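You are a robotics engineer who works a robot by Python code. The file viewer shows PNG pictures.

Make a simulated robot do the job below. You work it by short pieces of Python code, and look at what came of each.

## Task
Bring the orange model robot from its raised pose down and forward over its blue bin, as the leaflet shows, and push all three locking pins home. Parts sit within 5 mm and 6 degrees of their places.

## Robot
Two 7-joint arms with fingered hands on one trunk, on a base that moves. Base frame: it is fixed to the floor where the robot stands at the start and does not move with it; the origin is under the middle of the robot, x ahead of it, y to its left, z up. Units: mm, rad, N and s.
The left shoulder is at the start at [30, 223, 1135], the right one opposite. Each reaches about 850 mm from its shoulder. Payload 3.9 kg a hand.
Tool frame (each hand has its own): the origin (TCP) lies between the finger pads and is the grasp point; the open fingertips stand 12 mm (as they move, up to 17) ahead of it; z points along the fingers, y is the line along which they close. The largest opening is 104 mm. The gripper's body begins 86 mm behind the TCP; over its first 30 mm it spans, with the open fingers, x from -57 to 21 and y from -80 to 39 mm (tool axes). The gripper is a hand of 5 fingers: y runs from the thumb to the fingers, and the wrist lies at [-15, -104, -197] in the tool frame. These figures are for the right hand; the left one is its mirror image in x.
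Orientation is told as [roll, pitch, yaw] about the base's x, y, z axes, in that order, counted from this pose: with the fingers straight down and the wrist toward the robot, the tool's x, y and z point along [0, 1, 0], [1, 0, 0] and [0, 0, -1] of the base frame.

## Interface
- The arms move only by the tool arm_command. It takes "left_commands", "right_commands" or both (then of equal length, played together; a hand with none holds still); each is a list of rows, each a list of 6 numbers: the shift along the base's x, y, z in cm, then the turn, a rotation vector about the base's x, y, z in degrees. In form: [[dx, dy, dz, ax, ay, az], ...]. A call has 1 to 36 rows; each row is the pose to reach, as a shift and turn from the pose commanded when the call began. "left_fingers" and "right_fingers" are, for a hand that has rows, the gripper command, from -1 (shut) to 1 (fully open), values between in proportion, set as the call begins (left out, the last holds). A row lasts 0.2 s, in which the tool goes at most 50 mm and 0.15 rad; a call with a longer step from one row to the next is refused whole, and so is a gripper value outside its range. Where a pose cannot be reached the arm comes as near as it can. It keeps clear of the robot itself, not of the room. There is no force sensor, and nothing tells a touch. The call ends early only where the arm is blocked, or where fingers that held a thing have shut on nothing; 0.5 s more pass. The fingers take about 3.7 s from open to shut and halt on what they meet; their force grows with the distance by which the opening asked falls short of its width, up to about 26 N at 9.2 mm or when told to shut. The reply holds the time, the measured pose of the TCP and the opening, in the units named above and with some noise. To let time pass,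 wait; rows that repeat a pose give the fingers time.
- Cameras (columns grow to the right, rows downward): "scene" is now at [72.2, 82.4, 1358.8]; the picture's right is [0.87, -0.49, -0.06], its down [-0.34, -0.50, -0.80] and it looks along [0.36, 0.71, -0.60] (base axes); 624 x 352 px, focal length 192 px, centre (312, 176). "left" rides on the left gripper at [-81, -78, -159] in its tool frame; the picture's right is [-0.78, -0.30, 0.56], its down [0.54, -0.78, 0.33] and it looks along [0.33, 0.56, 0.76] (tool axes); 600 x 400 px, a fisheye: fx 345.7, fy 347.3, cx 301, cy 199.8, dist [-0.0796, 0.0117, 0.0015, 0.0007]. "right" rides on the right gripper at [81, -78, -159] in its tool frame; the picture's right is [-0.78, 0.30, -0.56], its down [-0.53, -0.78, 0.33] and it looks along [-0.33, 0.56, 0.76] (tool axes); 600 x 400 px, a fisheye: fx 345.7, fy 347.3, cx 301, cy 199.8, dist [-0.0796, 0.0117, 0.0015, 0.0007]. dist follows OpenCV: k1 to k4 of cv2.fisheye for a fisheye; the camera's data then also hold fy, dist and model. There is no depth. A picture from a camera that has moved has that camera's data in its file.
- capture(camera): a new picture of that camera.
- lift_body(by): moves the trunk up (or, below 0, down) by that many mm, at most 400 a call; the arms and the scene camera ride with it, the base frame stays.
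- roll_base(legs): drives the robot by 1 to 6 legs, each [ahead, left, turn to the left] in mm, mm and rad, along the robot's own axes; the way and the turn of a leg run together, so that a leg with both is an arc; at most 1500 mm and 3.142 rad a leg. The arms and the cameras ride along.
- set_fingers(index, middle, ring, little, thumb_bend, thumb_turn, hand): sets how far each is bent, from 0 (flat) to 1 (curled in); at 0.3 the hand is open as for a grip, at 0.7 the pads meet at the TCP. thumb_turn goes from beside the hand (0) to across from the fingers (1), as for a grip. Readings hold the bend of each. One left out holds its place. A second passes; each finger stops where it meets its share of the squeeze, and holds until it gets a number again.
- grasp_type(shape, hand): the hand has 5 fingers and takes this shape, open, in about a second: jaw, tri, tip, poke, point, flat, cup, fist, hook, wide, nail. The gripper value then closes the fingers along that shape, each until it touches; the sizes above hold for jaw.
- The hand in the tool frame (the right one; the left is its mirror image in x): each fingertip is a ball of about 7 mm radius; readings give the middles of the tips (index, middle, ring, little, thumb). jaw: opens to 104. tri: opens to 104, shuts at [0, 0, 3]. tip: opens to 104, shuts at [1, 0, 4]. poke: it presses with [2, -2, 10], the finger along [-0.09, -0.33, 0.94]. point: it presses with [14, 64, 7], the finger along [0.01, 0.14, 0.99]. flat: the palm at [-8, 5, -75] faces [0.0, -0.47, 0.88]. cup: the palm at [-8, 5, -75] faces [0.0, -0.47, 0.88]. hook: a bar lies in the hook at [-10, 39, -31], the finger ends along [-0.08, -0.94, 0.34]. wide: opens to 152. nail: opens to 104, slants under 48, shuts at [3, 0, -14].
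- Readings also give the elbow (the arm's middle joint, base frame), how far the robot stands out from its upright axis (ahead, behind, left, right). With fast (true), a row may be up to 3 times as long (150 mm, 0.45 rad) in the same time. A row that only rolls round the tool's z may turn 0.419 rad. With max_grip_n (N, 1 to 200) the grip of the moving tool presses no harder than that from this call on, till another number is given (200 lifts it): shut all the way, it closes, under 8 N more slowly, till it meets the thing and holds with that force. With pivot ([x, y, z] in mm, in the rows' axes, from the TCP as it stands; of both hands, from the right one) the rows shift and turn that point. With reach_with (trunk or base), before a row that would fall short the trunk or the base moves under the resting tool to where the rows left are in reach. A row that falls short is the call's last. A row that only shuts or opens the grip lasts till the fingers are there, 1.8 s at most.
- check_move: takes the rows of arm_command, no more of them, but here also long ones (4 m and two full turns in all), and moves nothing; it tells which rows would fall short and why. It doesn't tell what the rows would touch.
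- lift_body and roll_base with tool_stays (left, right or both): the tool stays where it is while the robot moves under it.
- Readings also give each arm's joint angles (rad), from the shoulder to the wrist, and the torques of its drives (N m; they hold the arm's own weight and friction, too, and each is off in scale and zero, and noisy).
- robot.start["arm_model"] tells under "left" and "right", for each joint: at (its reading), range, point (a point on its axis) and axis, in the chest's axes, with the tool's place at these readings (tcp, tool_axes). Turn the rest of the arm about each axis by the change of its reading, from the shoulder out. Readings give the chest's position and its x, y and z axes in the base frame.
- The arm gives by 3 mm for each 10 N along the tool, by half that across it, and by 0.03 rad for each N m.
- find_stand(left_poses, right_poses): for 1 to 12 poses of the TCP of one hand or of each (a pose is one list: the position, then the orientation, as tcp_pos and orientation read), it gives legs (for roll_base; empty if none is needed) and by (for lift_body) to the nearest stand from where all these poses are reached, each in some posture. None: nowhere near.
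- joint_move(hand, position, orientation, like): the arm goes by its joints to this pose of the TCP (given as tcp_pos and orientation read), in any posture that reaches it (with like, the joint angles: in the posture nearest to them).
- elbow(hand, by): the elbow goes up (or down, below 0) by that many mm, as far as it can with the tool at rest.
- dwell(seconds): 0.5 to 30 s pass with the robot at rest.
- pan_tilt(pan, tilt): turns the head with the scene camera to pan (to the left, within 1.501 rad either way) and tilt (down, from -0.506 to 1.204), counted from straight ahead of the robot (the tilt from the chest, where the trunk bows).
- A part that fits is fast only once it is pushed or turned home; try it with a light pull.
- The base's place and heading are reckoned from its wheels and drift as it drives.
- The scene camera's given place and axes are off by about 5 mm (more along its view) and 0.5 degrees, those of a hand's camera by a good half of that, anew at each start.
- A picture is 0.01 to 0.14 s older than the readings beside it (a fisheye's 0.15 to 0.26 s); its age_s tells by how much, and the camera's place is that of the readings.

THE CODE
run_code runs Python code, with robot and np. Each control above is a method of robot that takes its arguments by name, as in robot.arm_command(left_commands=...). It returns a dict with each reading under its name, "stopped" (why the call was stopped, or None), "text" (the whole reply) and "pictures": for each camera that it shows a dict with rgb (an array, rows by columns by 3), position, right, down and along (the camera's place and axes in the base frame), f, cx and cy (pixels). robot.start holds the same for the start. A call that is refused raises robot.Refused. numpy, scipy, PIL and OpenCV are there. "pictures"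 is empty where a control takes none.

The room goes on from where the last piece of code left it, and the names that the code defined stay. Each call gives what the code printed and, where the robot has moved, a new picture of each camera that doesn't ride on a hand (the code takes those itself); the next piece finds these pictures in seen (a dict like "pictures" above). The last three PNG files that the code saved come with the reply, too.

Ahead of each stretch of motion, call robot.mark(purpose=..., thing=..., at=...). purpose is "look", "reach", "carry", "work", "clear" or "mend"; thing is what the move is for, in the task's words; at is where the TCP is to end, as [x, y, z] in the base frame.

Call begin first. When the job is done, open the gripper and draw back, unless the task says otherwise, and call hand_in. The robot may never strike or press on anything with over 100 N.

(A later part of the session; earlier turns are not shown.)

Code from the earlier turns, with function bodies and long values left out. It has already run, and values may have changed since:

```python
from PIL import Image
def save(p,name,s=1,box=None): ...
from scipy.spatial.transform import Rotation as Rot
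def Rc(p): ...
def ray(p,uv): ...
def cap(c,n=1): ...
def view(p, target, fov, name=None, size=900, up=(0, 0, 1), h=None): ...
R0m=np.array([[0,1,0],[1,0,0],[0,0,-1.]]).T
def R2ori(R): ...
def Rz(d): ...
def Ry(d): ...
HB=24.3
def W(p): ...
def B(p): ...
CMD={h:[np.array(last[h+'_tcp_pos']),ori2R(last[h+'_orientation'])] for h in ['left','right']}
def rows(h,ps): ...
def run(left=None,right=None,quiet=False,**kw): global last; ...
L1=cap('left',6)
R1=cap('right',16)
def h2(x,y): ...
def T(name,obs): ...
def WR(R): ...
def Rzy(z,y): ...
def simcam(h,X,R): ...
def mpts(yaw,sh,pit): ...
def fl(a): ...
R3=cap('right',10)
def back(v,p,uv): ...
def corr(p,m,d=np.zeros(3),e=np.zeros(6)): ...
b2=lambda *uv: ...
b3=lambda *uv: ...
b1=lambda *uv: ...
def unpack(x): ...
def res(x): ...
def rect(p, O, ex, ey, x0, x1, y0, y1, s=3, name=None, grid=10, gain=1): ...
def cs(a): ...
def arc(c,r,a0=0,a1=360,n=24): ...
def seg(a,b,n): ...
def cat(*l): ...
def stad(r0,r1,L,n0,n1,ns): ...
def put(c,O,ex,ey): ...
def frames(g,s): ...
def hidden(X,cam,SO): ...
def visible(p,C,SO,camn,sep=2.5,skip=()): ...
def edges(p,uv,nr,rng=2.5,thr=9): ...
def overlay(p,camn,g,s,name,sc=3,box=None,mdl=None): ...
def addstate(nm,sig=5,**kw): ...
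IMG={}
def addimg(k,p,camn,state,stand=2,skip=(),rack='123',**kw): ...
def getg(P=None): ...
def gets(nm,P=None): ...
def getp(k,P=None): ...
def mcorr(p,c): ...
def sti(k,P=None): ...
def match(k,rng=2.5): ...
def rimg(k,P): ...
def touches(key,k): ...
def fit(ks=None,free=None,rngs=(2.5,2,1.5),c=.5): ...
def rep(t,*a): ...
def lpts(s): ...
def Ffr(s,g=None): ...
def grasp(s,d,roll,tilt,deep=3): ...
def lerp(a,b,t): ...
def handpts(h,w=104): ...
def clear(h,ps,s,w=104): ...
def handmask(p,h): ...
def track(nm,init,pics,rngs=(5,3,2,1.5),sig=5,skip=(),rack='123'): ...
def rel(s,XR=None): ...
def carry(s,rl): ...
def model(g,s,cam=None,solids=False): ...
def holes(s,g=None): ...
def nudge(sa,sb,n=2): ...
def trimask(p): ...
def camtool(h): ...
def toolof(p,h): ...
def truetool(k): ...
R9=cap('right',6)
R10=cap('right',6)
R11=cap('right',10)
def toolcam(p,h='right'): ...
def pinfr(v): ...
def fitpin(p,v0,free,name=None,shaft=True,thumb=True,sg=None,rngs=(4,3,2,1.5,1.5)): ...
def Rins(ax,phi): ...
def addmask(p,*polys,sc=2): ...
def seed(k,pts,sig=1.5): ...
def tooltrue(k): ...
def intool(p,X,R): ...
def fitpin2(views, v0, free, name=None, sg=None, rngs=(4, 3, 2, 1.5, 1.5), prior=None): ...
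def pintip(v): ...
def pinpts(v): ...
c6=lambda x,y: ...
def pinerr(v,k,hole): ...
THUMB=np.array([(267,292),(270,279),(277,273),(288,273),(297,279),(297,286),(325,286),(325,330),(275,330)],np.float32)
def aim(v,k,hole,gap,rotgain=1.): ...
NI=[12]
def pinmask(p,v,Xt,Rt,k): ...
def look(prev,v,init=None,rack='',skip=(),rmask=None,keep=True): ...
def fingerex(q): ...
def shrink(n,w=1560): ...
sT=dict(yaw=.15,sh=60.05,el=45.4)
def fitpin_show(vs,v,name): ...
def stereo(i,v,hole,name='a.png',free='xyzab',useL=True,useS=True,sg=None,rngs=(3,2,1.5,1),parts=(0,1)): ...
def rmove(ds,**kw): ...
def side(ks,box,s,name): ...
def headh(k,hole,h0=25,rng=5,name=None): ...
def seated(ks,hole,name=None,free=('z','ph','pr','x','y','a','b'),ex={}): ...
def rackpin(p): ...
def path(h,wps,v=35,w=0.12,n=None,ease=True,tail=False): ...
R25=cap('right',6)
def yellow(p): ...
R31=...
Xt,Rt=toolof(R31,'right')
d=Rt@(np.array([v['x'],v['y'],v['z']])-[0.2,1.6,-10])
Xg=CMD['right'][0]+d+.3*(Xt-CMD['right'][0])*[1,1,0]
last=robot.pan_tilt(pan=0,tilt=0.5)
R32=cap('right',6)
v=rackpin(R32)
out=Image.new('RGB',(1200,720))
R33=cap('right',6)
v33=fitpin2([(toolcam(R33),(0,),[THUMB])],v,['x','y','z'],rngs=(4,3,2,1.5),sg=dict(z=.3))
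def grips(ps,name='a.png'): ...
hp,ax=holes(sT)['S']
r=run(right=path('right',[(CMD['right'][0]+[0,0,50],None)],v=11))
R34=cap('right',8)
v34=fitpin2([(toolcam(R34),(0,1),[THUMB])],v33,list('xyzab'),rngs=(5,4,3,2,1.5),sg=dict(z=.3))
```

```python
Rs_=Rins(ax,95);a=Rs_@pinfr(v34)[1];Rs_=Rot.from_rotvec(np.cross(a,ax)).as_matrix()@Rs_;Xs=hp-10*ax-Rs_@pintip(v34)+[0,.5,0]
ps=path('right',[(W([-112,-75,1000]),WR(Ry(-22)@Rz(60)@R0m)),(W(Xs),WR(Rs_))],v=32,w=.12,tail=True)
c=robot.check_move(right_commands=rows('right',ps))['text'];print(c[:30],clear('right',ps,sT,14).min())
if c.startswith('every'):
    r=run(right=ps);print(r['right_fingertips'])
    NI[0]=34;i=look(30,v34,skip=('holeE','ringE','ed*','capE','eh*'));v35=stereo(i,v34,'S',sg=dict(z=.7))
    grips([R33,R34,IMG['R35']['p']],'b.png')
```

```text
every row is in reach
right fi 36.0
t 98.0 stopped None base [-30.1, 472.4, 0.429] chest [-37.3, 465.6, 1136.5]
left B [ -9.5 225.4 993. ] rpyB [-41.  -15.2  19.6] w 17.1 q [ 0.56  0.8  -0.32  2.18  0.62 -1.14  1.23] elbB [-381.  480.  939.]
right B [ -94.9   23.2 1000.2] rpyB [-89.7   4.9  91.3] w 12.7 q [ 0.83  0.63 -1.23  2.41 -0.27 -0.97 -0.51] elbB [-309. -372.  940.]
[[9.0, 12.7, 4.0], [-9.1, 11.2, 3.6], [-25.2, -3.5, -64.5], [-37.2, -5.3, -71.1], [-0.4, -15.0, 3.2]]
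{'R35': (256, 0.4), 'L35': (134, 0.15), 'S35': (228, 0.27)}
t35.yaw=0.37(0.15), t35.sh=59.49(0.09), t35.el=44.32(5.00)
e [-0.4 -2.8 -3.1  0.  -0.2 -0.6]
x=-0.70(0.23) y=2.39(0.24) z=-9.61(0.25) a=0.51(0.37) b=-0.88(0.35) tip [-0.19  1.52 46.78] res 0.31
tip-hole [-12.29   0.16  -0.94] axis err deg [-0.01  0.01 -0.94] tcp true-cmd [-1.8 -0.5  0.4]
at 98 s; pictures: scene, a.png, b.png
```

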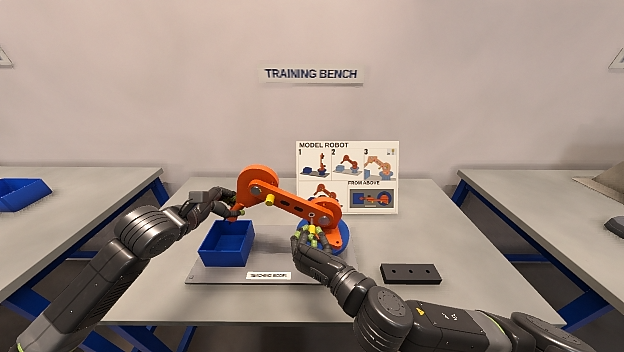

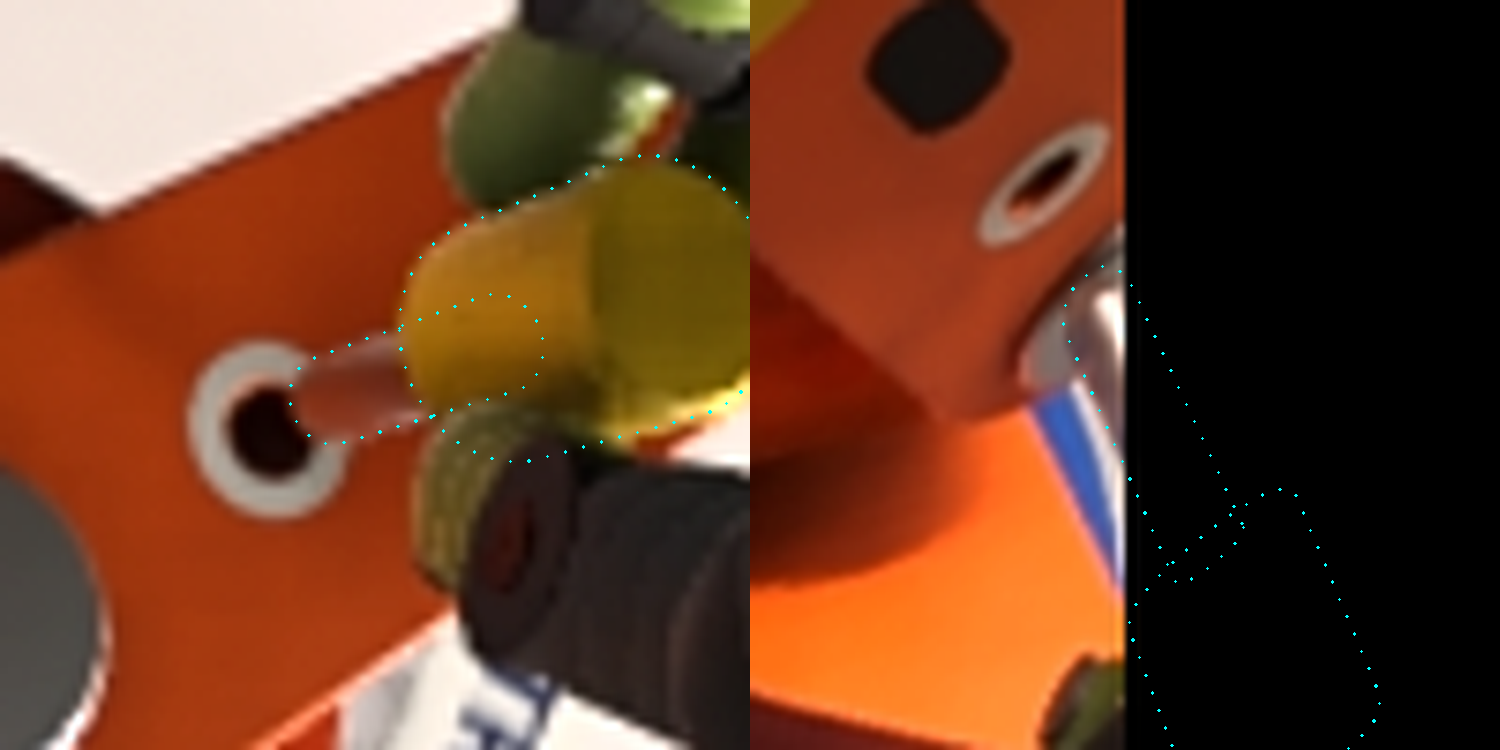

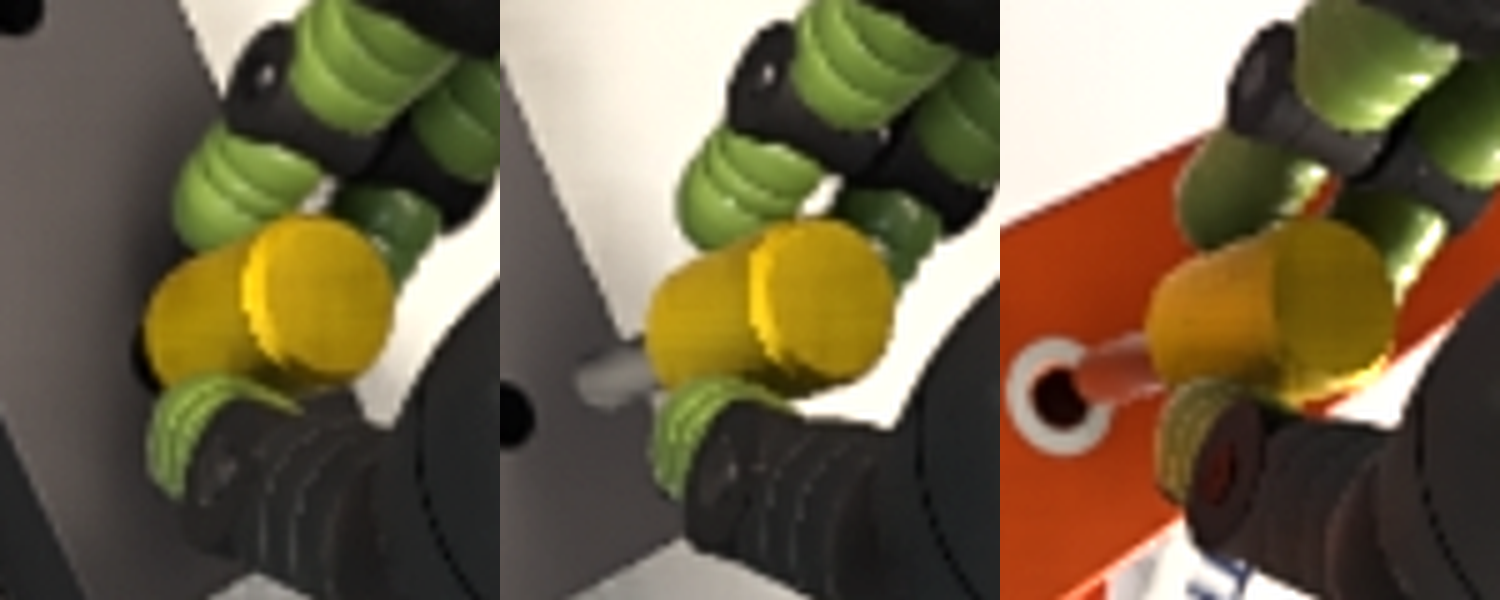

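```python
sT=dict(yaw=.2,sh=60.05,el=45.1)
tgt=aim(v35,'R35',holes(sT)['S'],3,.7)
r=run(left=nudge(dict(gets('t35'),el=44.4),sT,3),right=path('right',[tgt],n=2,tail=True))
i=look(35,v35,sT,skip=('holeE','ringE'),rmask=[[(560,150),(900,150),(900,470),(560,470)]]);v36=stereo(i,v35,'S',sg=dict(z=.7))
```

```text
t 99.2 stopped None base [-30.1, 472.4, 0.429] chest [-37.5, 465.2, 1136.5]
left B [ -9.2 225.5 992.8] rpyB [-41.  -15.3  19.6] w 17.0 q [ 0.56  0.8  -0.32  2.17  0.62 -1.13  1.23] elbB [-381.  480.  939.]
right B [-87.  24. 999.] rpyB [-90.1   4.9  91.3] w 12.7 q [ 0.83  0.62 -1.22  2.38 -0.27 -0.94 -0.5 ] elbB [-309. -374.  938.]
{'R36': (247, 0.41), 'L36': (259, 0.17), 'S36': (292, 0.24)}
t36.yaw=0.20(0.10), t36.sh=59.52(0.08), t36.el=44.34(0.14)
e [-0.3 -2.4 -3.5 -0.1  0.5 -1.2]
x=0.33(0.22) y=0.96(0.22) z=-11.94(0.24) a=0.21(0.33) b=-0.30(0.30) tip [ 0.54  0.67 44.46] res 0.29
tip-hole [-5.97  0.1  -2.59] axis err deg [-0.01  0.8  -0.31] tcp true-cmd [-2.5  0.2 -1. ]
at 100 s; pictures: scene, a.png
```

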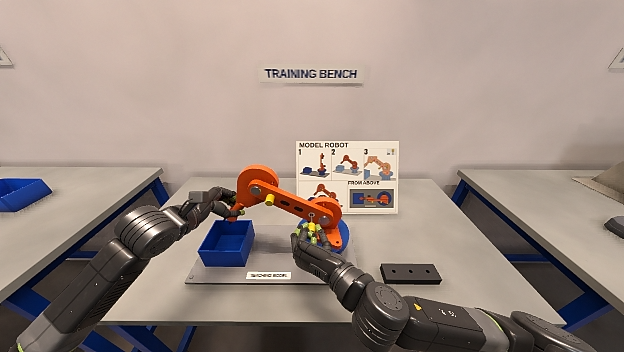

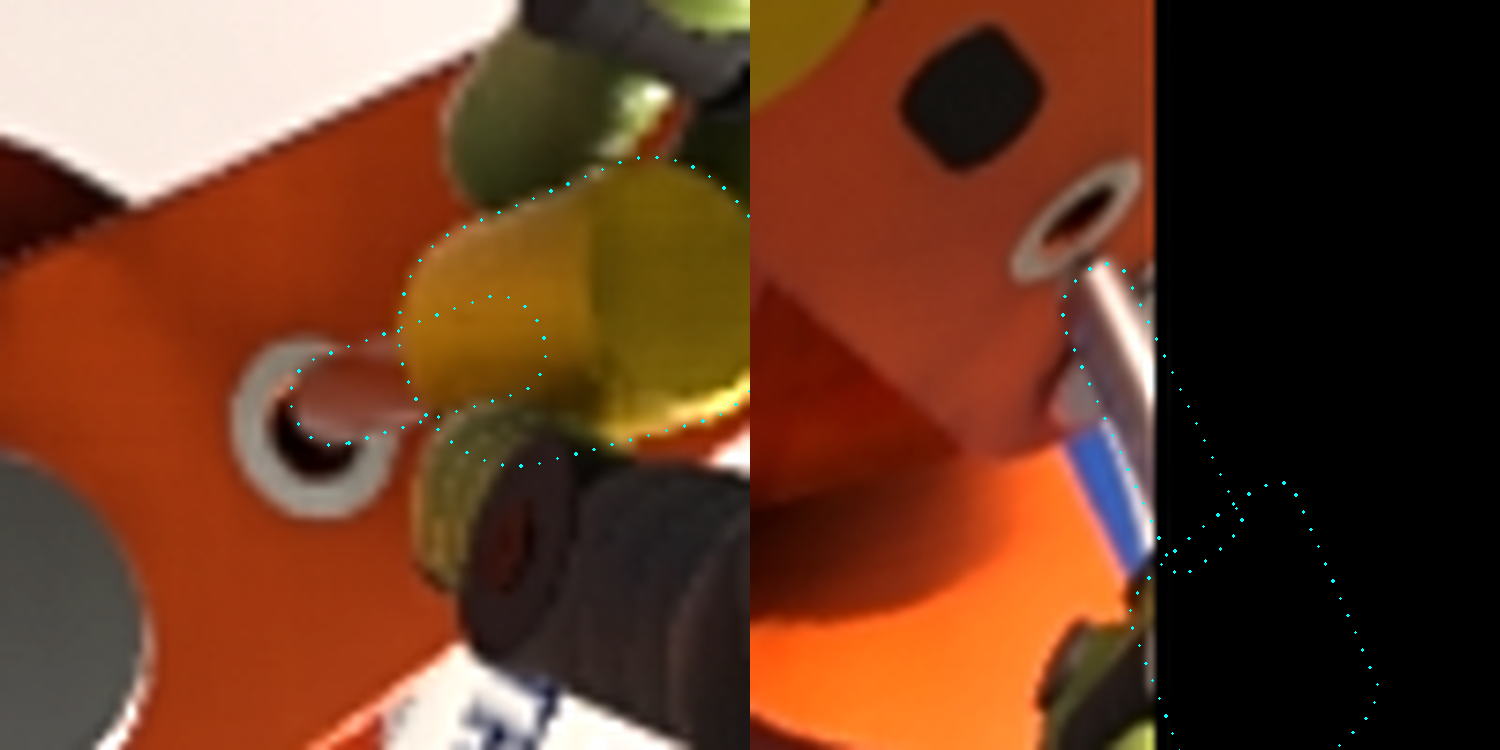

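```python
robot.mark(purpose='work',thing='third locking pin',at=fl(CMD['right'][0]+Rz(HB)@[37,-.8,1.8]))
print(last['right_joint torques'])
X,R=CMD['right'];ds=[[0.5,-.7,1.5],[2,-.8,1.7],[4,-.8,1.7],[6,-.8,1.7],[8.5,-.8,1.7],[9,-.8,1.7]]
r=run(right=[(X+Rz(HB)@np.array(d),R) for d in ds],left=nudge(gets('t36'),lerp(gets('t36'),sT,.6),6));print(r['right_joint torques'],r['right_fingertips'])
i=look(36,v35,skip=('holeE','ringE','holeS'),rmask=[[(560,150),(900,150),(900,470),(560,470)]]);v37=stereo(i,v35,'S',sg=dict(z=.3),useL=False,parts=(0,))
```

```text
[14.63, 1.36, 8.47, 6.07, -0.79, 0.28, 0.04]
t 101.4 stopped None base [-30.1, 472.4, 0.429] chest [-37.3, 465.2, 1136.5]
left B [ -8.8 225.6 992.4] rpyB [-40.7 -15.2  19.2] w 17.1 q [ 0.56  0.8  -0.32  2.17  0.62 -1.13  1.22] elbB [-382.  482.  942.]
right B [ -77.2   22.8 1000.4] rpyB [-90.1   4.9  91.3] w 12.7 q [ 0.85  0.62 -1.21  2.35 -0.25 -0.92 -0.5 ] elbB [-302. -377.  944.]
[14.85, 2.23, 8.64, 6.04, -0.78, 0.31, 0.05] [[9.0, 12.7, 4.0], [-9.1, 11.2, 3.6], [-25.2, -3.5, -64.5], [-37.2, -5.3, -71.1], [-0.4, -15.0, 3.2]]
{'R37': (241, 0.44), 'L37': (255, 0.17), 'S37': (269, 0.19)}
t37.yaw=0.07(0.10), t37.sh=59.71(0.08), t37.el=44.47(0.14)
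e [-0.1 -2.6 -3.1 -0.2  0.6 -1.9]
x=-1.30(0.34) y=2.13(0.32) z=-9.66(0.27) a=2.16(1.42) b=-0.13(1.55) tip [ 0.83  2.01 46.7 ] res 0.26
tip-hole [ 5.63  0.91 -1.16] axis err deg [-0.06  1.   -2.27] tcp true-cmd [-2.   0.6 -1. ]
at 102 s; pictures: scene, a.png
```

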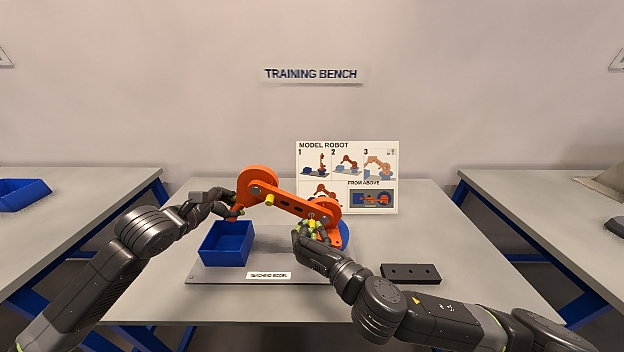

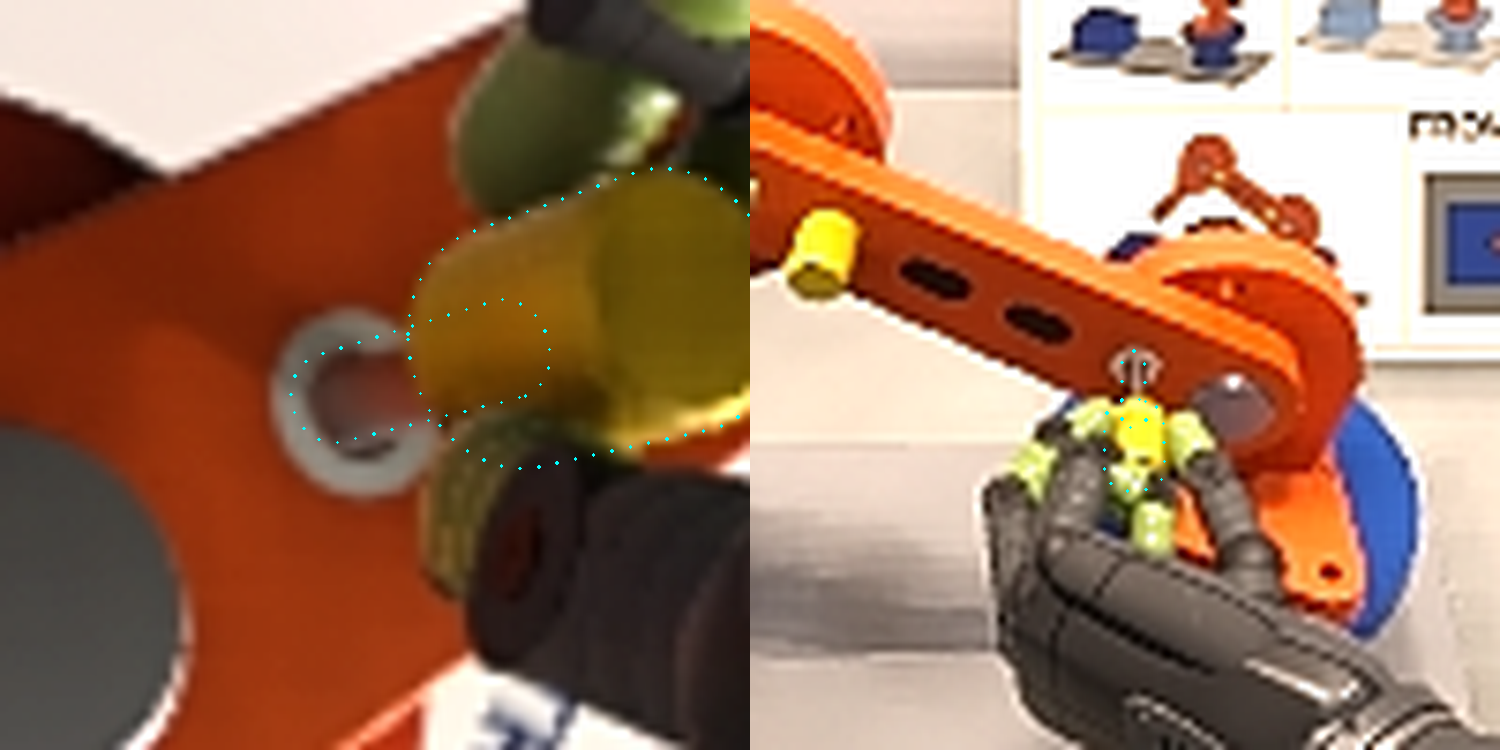

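```python
r=rmove([[3,0,0],[7,0,0],[11,0,0],[14,0,0],[17,0,0],[19.5,0,0],[20,0,0]]);print(r['right_joint torques'],r['right_fingertips'])
RM=[[(560,150),(900,150),(900,470),(560,470)]];SK=('holeE','ringE','holeS','ringS')
i=look(37,v35,skip=SK,rmask=RM);v38=stereo(i,v37,'S',sg=dict(z=.5),useL=False,parts=(0,));grips([IMG[k]['p'] for k in ('R36','R37','R38')],'b.png')
```

```text
t 103.4 stopped None base [-30.1, 472.4, 0.429] chest [-37.3, 465.2, 1136.4]
left B [ -8.6 226.8 992.6] rpyB [-40.7 -15.3  19.2] w 17.1 q [ 0.56  0.8  -0.32  2.17  0.62 -1.13  1.22] elbB [-382.  482.  942.]
right B [ -58.7   23.2 1003. ] rpyB [-90.    4.9  91.3] w 12.7 q [ 0.88  0.62 -1.2   2.3  -0.22 -0.88 -0.5 ] elbB [-298. -376.  950.]
[17.13, 1.04, 10.29, 6.17, -1.05, 0.19, -0.09] [[9.0, 12.7, 4.0], [-9.1, 11.2, 3.6], [-25.2, -3.5, -64.5], [-37.2, -5.3, -71.1], [-0.3, -13.7, 3.6]]
{'R38': (222, 0.46), 'L38': (226, 0.21), 'S38': (262, 0.22)}
t38.yaw=-0.03(0.10), t38.sh=59.75(0.09), t38.el=44.72(0.15)
e [ 0.6 -2.6 -4.6 -0.2  0.4 -2. ]
x=-1.69(0.38) y=2.42(0.34) z=-9.64(0.36) a=4.08(1.40) b=-0.50(1.45) tip [ 2.32  1.93 46.61] res 0.28
tip-hole [22.85  0.72 -1.49] axis err deg [-0.15  0.5  -4.16] tcp true-cmd [-4.7  0.7  0.2]
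at 103 s; pictures: scene, a.png, b.png
```

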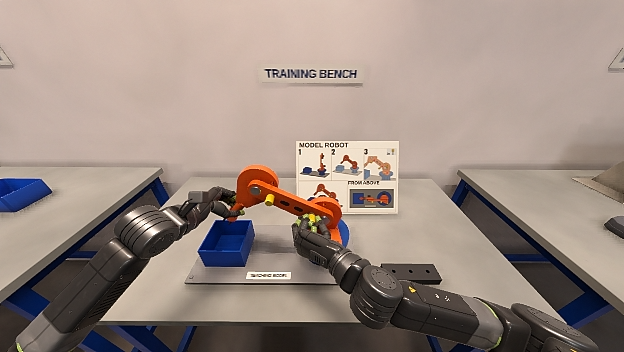

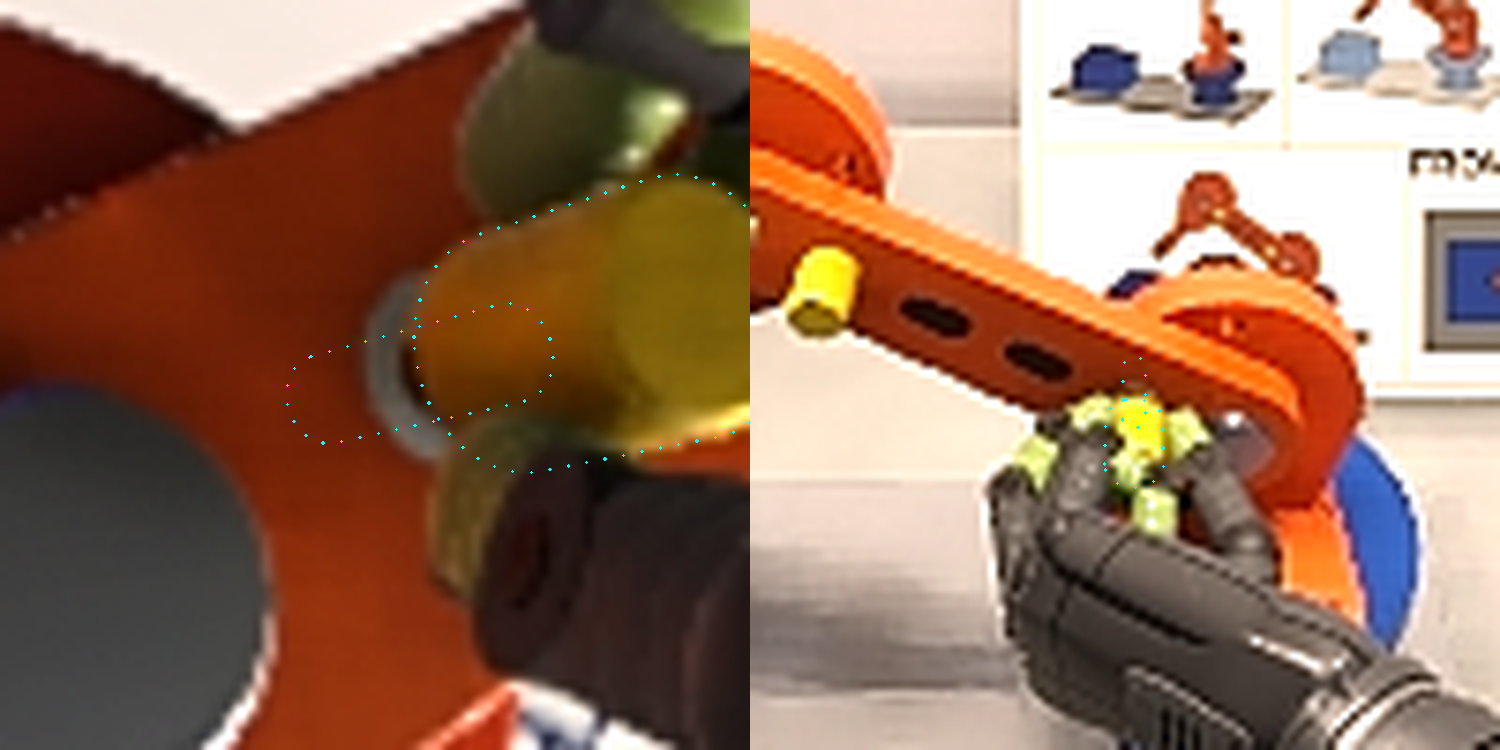

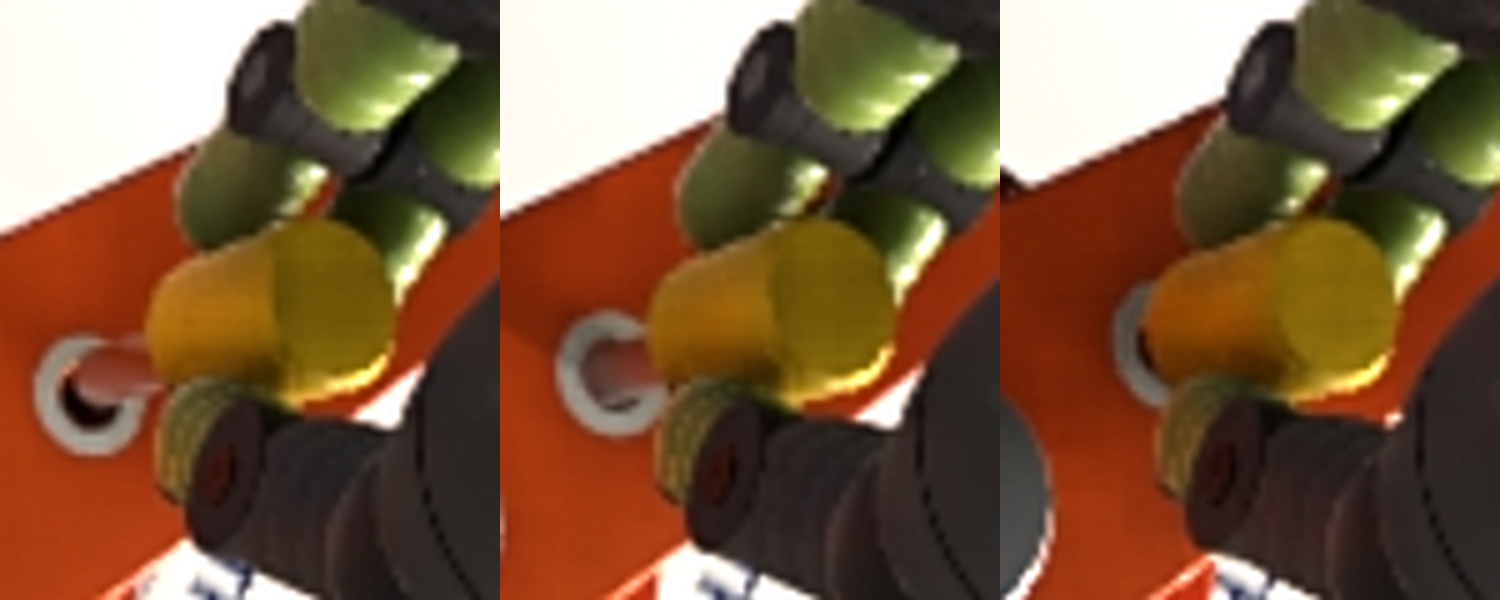

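```python
r=rmove([[3,0,-.5],[6,0,-.8],[9,0,-.8],[11.5,0,-.8],[13,0,-.8],[13.5,0,-.8]]);print(r['right_joint torques'],r['right_fingertips'])
i=look(38,v35,skip=SK,rmask=RM);v39=stereo(i,v37,'S',sg=dict(z=1.5),useL=False,parts=(0,));grips([IMG[k]['p'] for k in ('R19','R38','R39')],'b.png');side(['L37','L38','L39'],(540,250,600,330),8,'c.png')
```

```text
t 105.1 stopped None base [-30.2, 472.4, 0.429] chest [-38.2, 464.4, 1137.1]
left B [ -9.3 227.3 992.6] rpyB [-40.5 -15.4  19.4] w 17.5 q [ 0.56  0.8  -0.32  2.17  0.62 -1.13  1.22] elbB [-383.  478.  939.]
right B [ -47.9   21.3 1001. ] rpyB [-90.    4.8  91.1] w 14.5 q [ 0.89  0.62 -1.19  2.26 -0.21 -0.85 -0.5 ] elbB [-294. -374.  951.]
[18.58, 1.99, 12.11, 1.74, -1.25, -0.1, -0.09] [[9.0, 12.7, 4.0], [-9.1, 11.2, 3.6], [-25.2, -3.5, -64.5], [-37.2, -5.3, -71.1], [-1.3, -13.4, 2.1]]
{'R39': (221, 0.49), 'L39': (225, 0.18), 'S39': (277, 0.21)}
t39.yaw=0.19(0.10), t39.sh=59.87(0.09), t39.el=44.95(0.14)
e [ 0.7 -2.2 -4.1 -0.5  0.  -1.8]
x=-1.22(0.45) y=2.23(0.42) z=-10.21(0.50) a=1.67(1.59) b=0.47(1.81) tip [ 0.42  2.69 46.16] res 0.2
tip-hole [32.29  1.   -0.45] axis err deg [-0.06  1.45 -1.92] tcp true-cmd [-8.4  0.   0.2]
at 106 s; pictures: scene, a.png, b.png, c.png
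```

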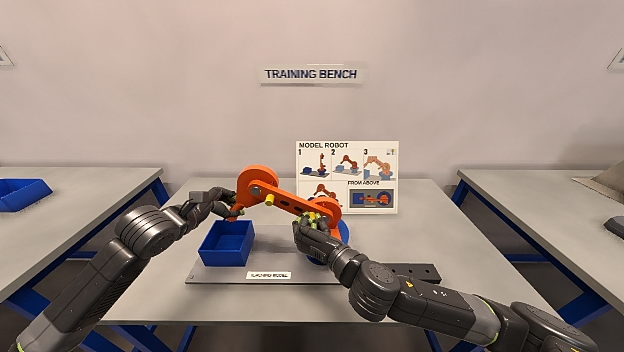

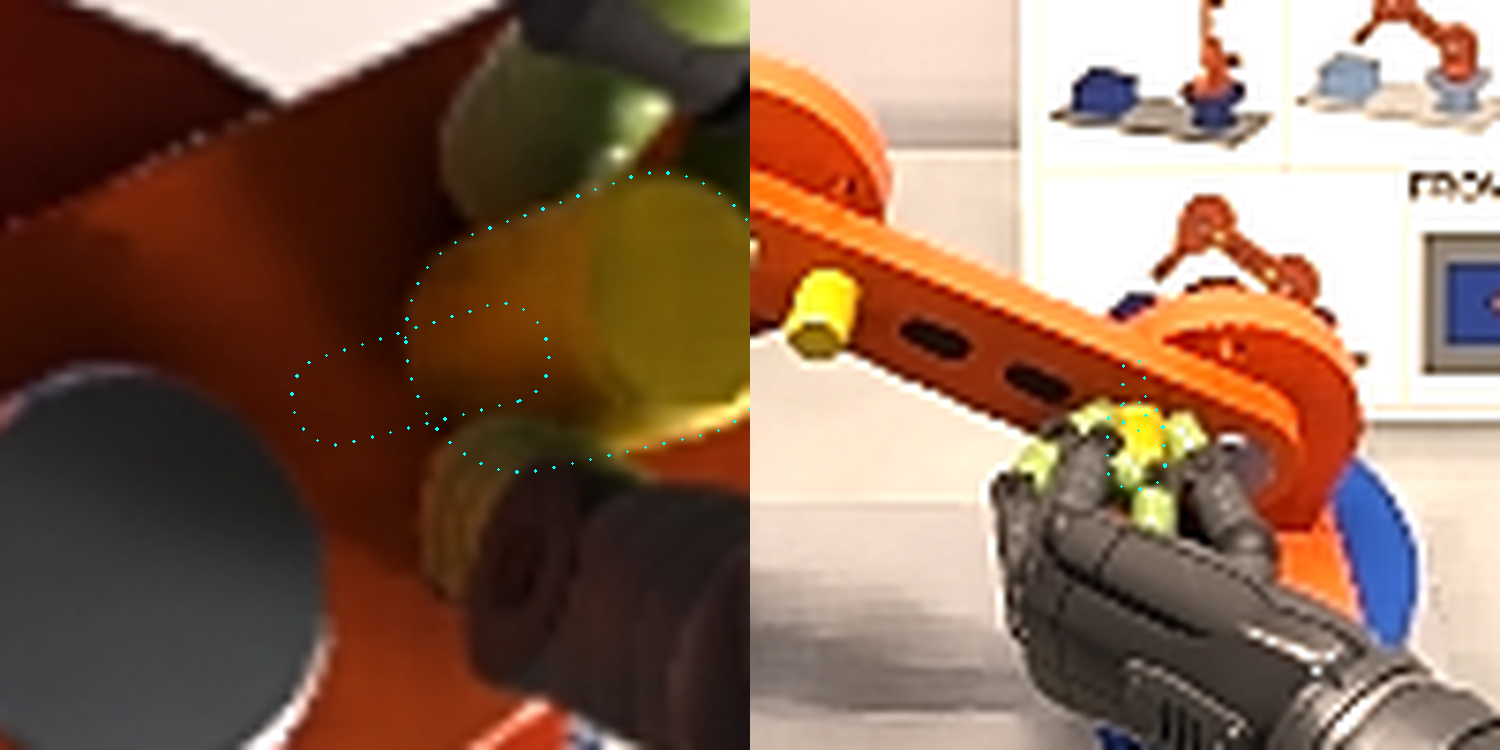

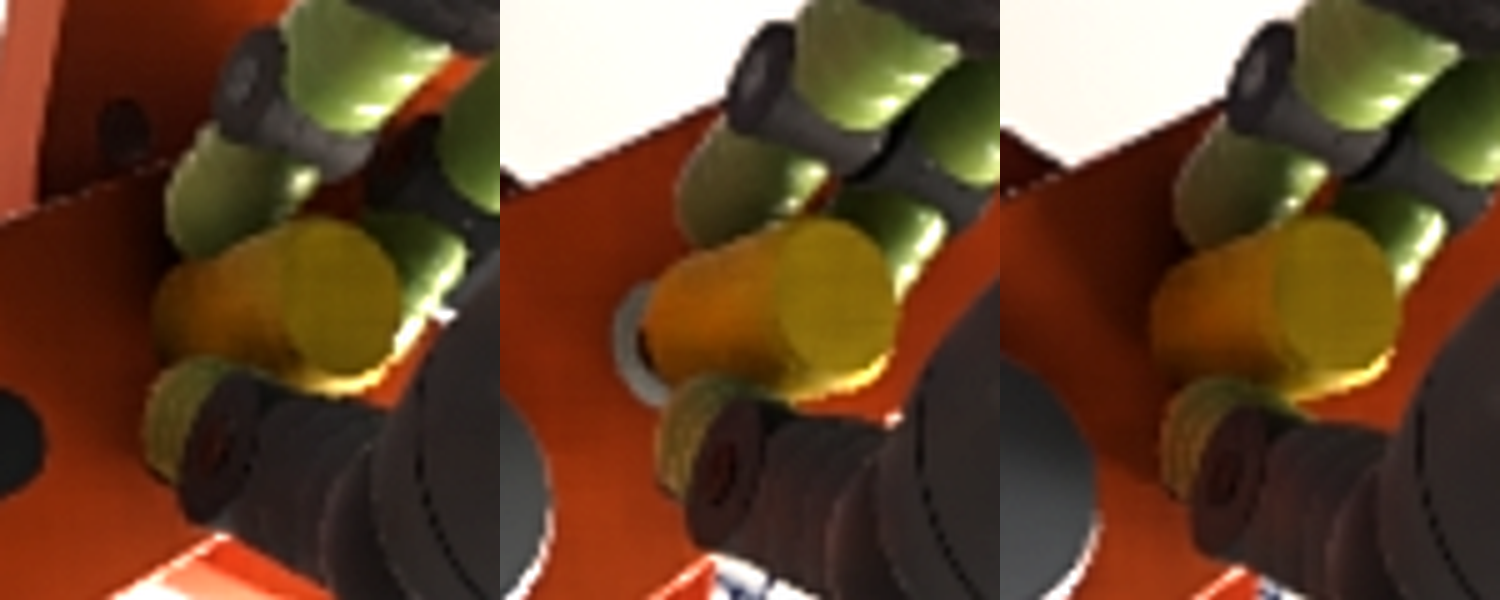

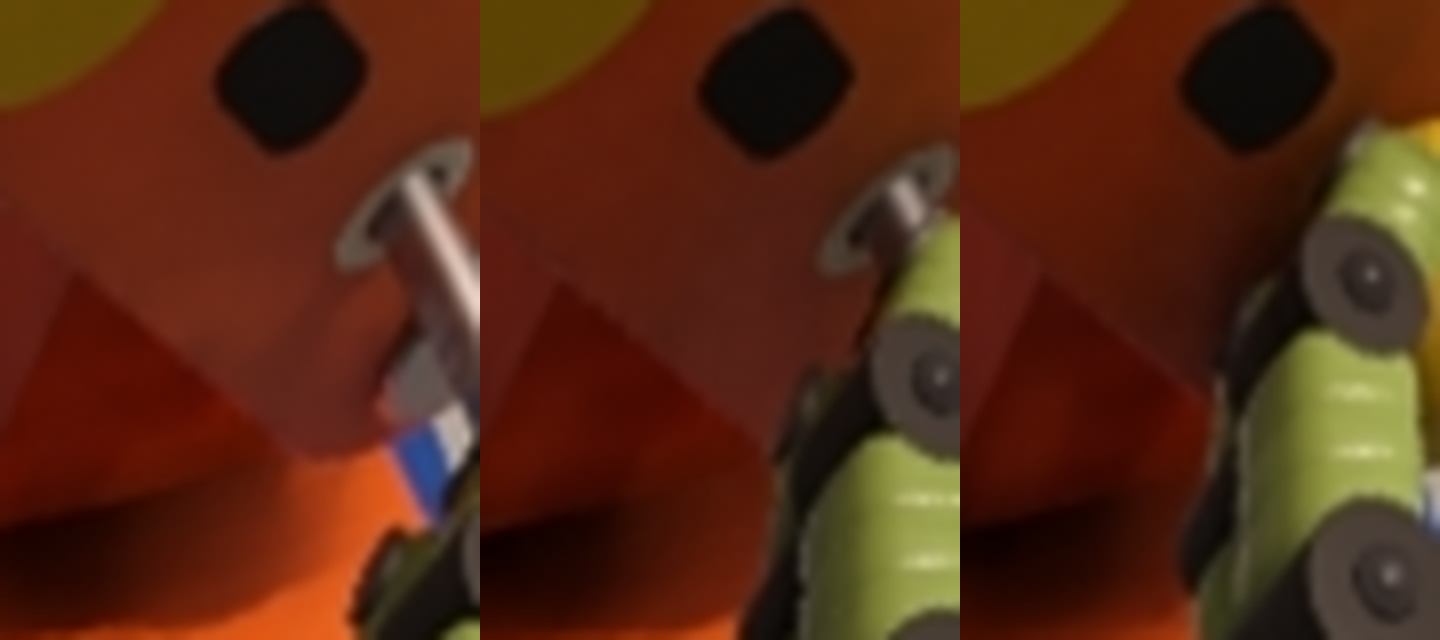

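```python
robot.mark(purpose='clear',thing='third locking pin',at=fl(CMD['right'][0]+Rz(HB)@[-48,0,0]))
r=rmove([[-2.5,0,0],[-4.5,0,0]],quiet=True)
r=rmove([[0,0,0]],right_fingers=-0.25,quiet=True);print(r['right_width'])
r=rmove([[-6,0,0],[-18,0,0],[-32,0,0],[-42,0,0],[-44,0,0]])
i=look(39,v35,skip=SK,rmask=RM+[[(500,580),(640,580),(640,700),(500,700)]]);print(headh('L40','E'))
seated(['L40','R40'],'S','a.png',free=('z','x','y'))
```

```text
45.2
t 110.0 stopped None base [-30.1, 472.5, 0.429] chest [-36.7, 465.4, 1138.4]
left B [ -8.1 226.4 992.6] rpyB [-40.6 -15.3  19.6] w 17.6 q [ 0.56  0.8  -0.32  2.17  0.62 -1.13  1.22] elbB [-383.  478.  939.]
right B [-92.1  23.3 999.9] rpyB [-90.1   4.8  91. ] w 39.5 q [ 0.83  0.62 -1.23  2.4  -0.29 -0.97 -0.5 ] elbB [-307. -373.  941.]
{'R40': (221, 0.43), 'L40': (257, 0.19), 'S40': (293, 0.21)}
t40.yaw=-0.15(0.10), t40.sh=59.99(0.08), t40.el=45.23(0.14)
e [-0.5 -2.1 -4.3 -0.1  0.4 -2.2]
25.42
z=-24.64(0.15) x=0.23(0.13) y=-0.18(0.13) tip [ 0.23 -0.18 31.76] res 0.2
gap under head 0.04
at 110 s; pictures: scene, a.png
```

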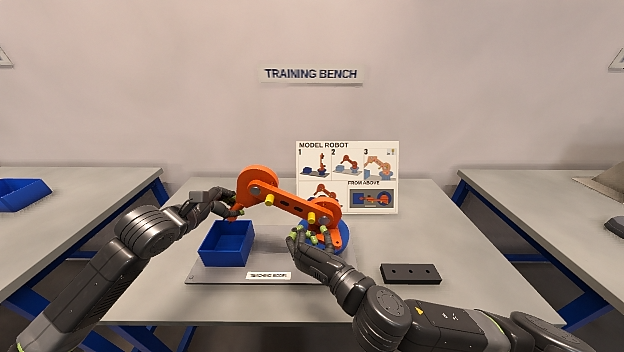

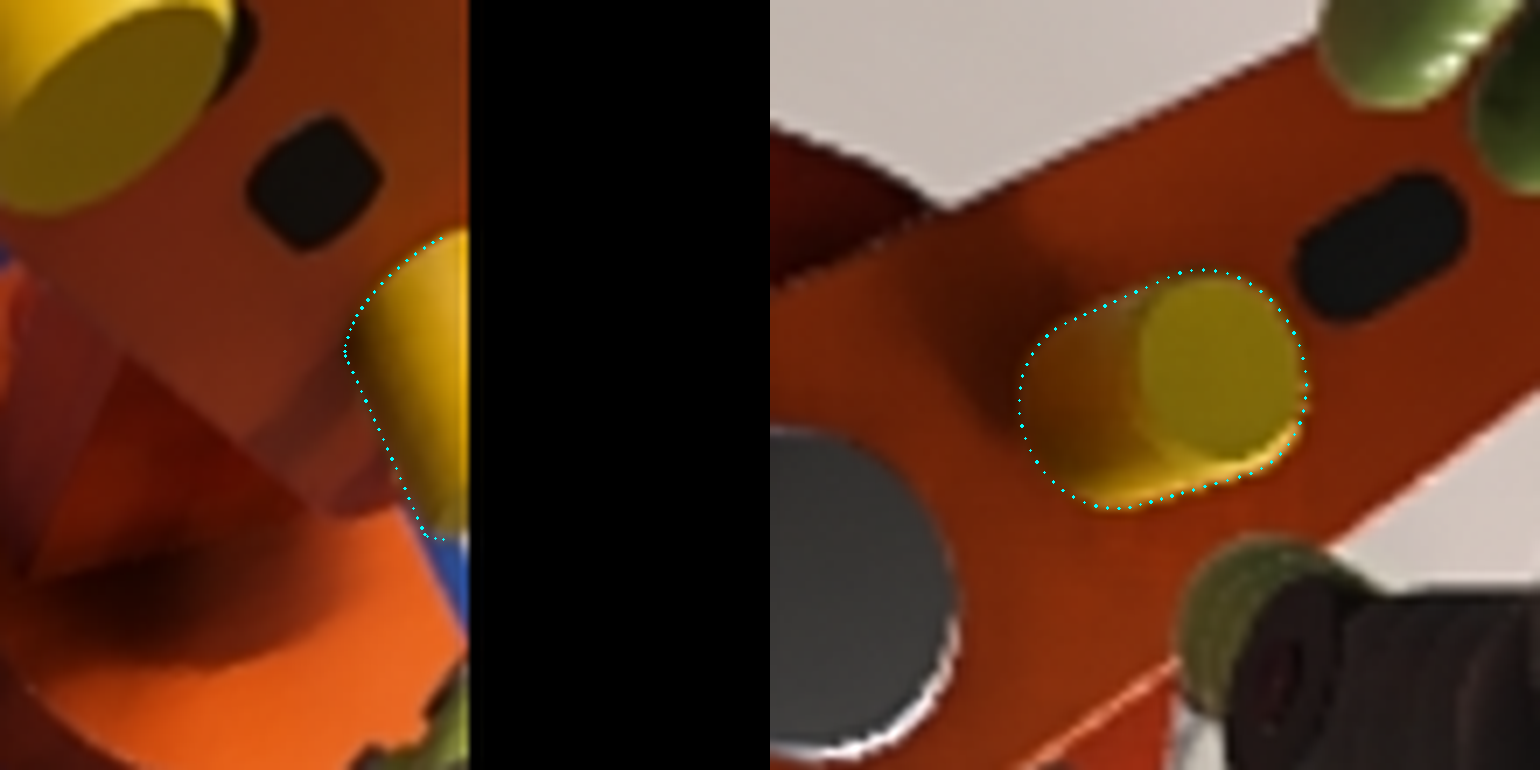

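```python
ps=path('right',[(W([-125,-90,1000]),WR(Ry(-22)@Rz(60)@R0m)),(W([-270,-400,880]),WR(Ry(5)@Rz(30)@R0m)),(W([-360,-420,780]),WR(Ry(20)@Rz(20)@R0m))],v=38,w=.12,tail=True)
c=robot.check_move(right_commands=rows('right',ps))['text'];print(len(ps),c[:250],clear('right',ps,sT,46).min())
if c.startswith('every'):
    robot.mark(purpose='mend',thing='fallen locking pin',at=fl(ps[-1][0]))
    r=run(right=ps)
    R41=cap('right',6);save(R41,'b.png',2);print(yellow(R41))
```

```text
26 every row is in reach
right fingertips at the last pose, as now bent (base frame): [[323.0, 161.0, 769.0], [334.0, 149.0, 767.0], [341.0, 122.0, 832.0], [350.0, 114.0, 837.0], [292.0, 119.0, 787.0]] 40.0
t 116.5 stopped None base [-30.1, 472.4, 0.429] chest [-38.6, 465.2, 1138.5]
left B [ -8.8 226.2 990.5] rpyB [-40.4 -15.4  19.2] w 16.8 q [ 0.56  0.81 -0.32  2.17  0.63 -1.12  1.22] elbB [-382.  480.  939.]
right B [-361.5 -420.9  781.6] rpyB [ 7.  18.6 21.4] w 39.5 q [ 0.37  2.03 -1.3   2.18  1.85 -0.25 -0.4 ] elbB [-534. -503. 1260.]
[([34.1, 74.3], 15), ([91.5, 152.2], 120)]
at 117 s; pictures: scene, b.png
```

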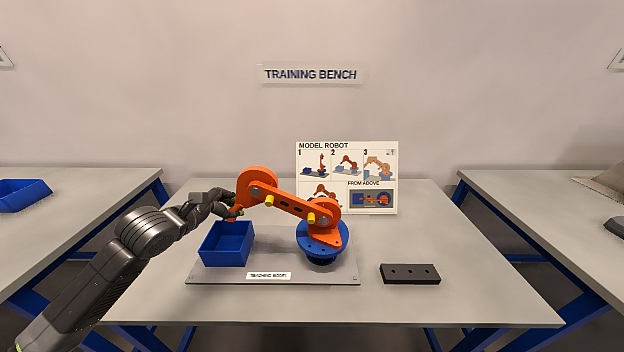

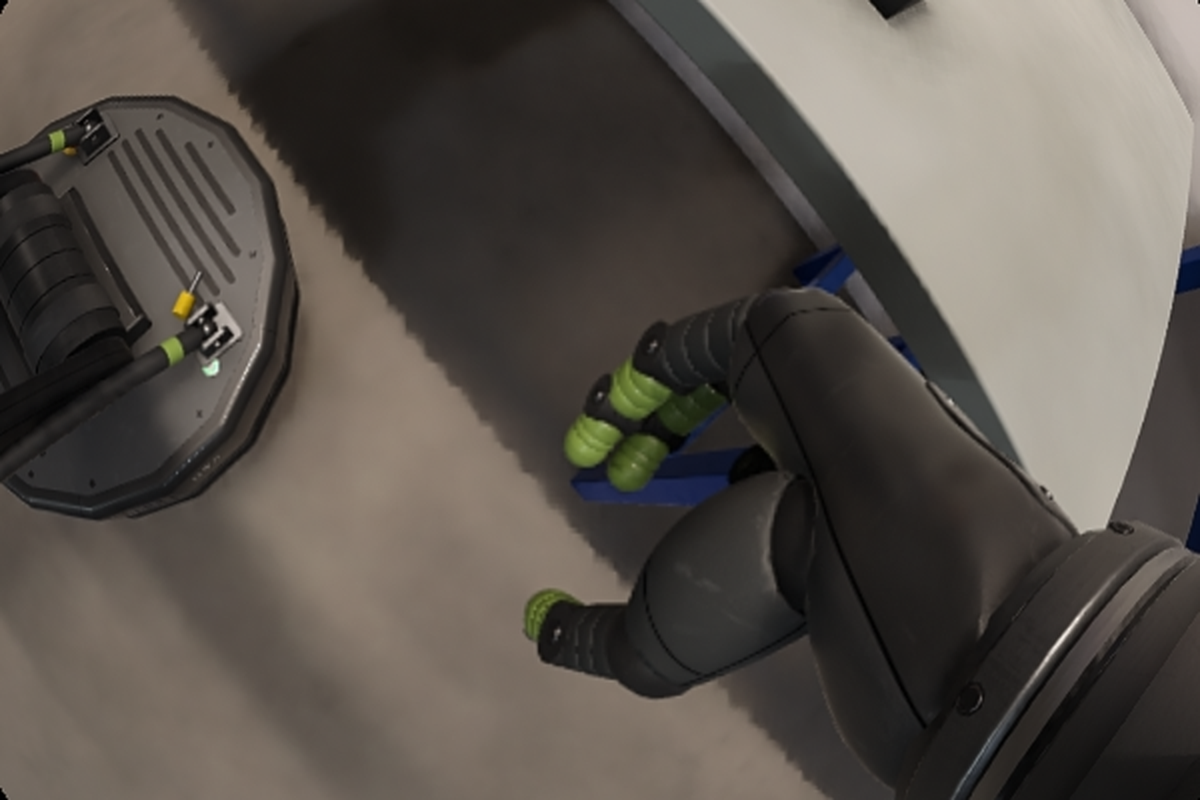

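```python
p41=mcorr(R41,'right')
def rebase(p,b0,b1):
    q=dict(p);D=Rz(np.degrees(b1[2]-b0[2]));q['position']=D@(p['position']-[b0[0],b0[1],0])+[b1[0],b1[1],0];q['right'],q['down'],q['along']=Rc(p)@D.T;return q
bn=last['robot x, y, heading'];BC=B([bn[0],bn[1],0]);print(BC)
pR1=rebase(mcorr(R1,'right'),[-104.7,436.8,.435],bn);pL1=rebase(mcorr(L1,'left'),[-104.7,436.8,.435],bn);pR3=mcorr(R3,'right')
T('lamp',[(p41,h2(210,368)),(pR1,h2(67,640)),(pR3,h2(51,623))])
T('band',[(p41,h2(174,350)),(pR1,h2(41,625)),(pR3,h2(23,604))])
T('bandL',[(p41,h2(58,139)),(pL1,h2(1176,722))])
v41=view(p41,p41['position']+ray(p41,(85,155)),42,'a.png',1100)
view(pL1,W(BC+[150,0,200]),40,'b.png',900);view(pR1,W(BC+[150,0,200]),40,'c.png',900);
```

```text
[-534.462   26.705    0.   ]
lamp [-455.7 -166.7  248.5] [array([ 0.8, -0. ]), array([-0.1, -0.2]), array([-0.6, -0.1])]
band [-474.  -142.3  310. ] [array([-0.2,  0. ]), array([0.3, 0.2]), array([-0.1, -0.2])]
bandL [-481.5  189.4  304.8] [array([-1.5,  0.8]), array([-0.3, -1.5])]
at 117 s; pictures: a.png, b.png, c.png
```

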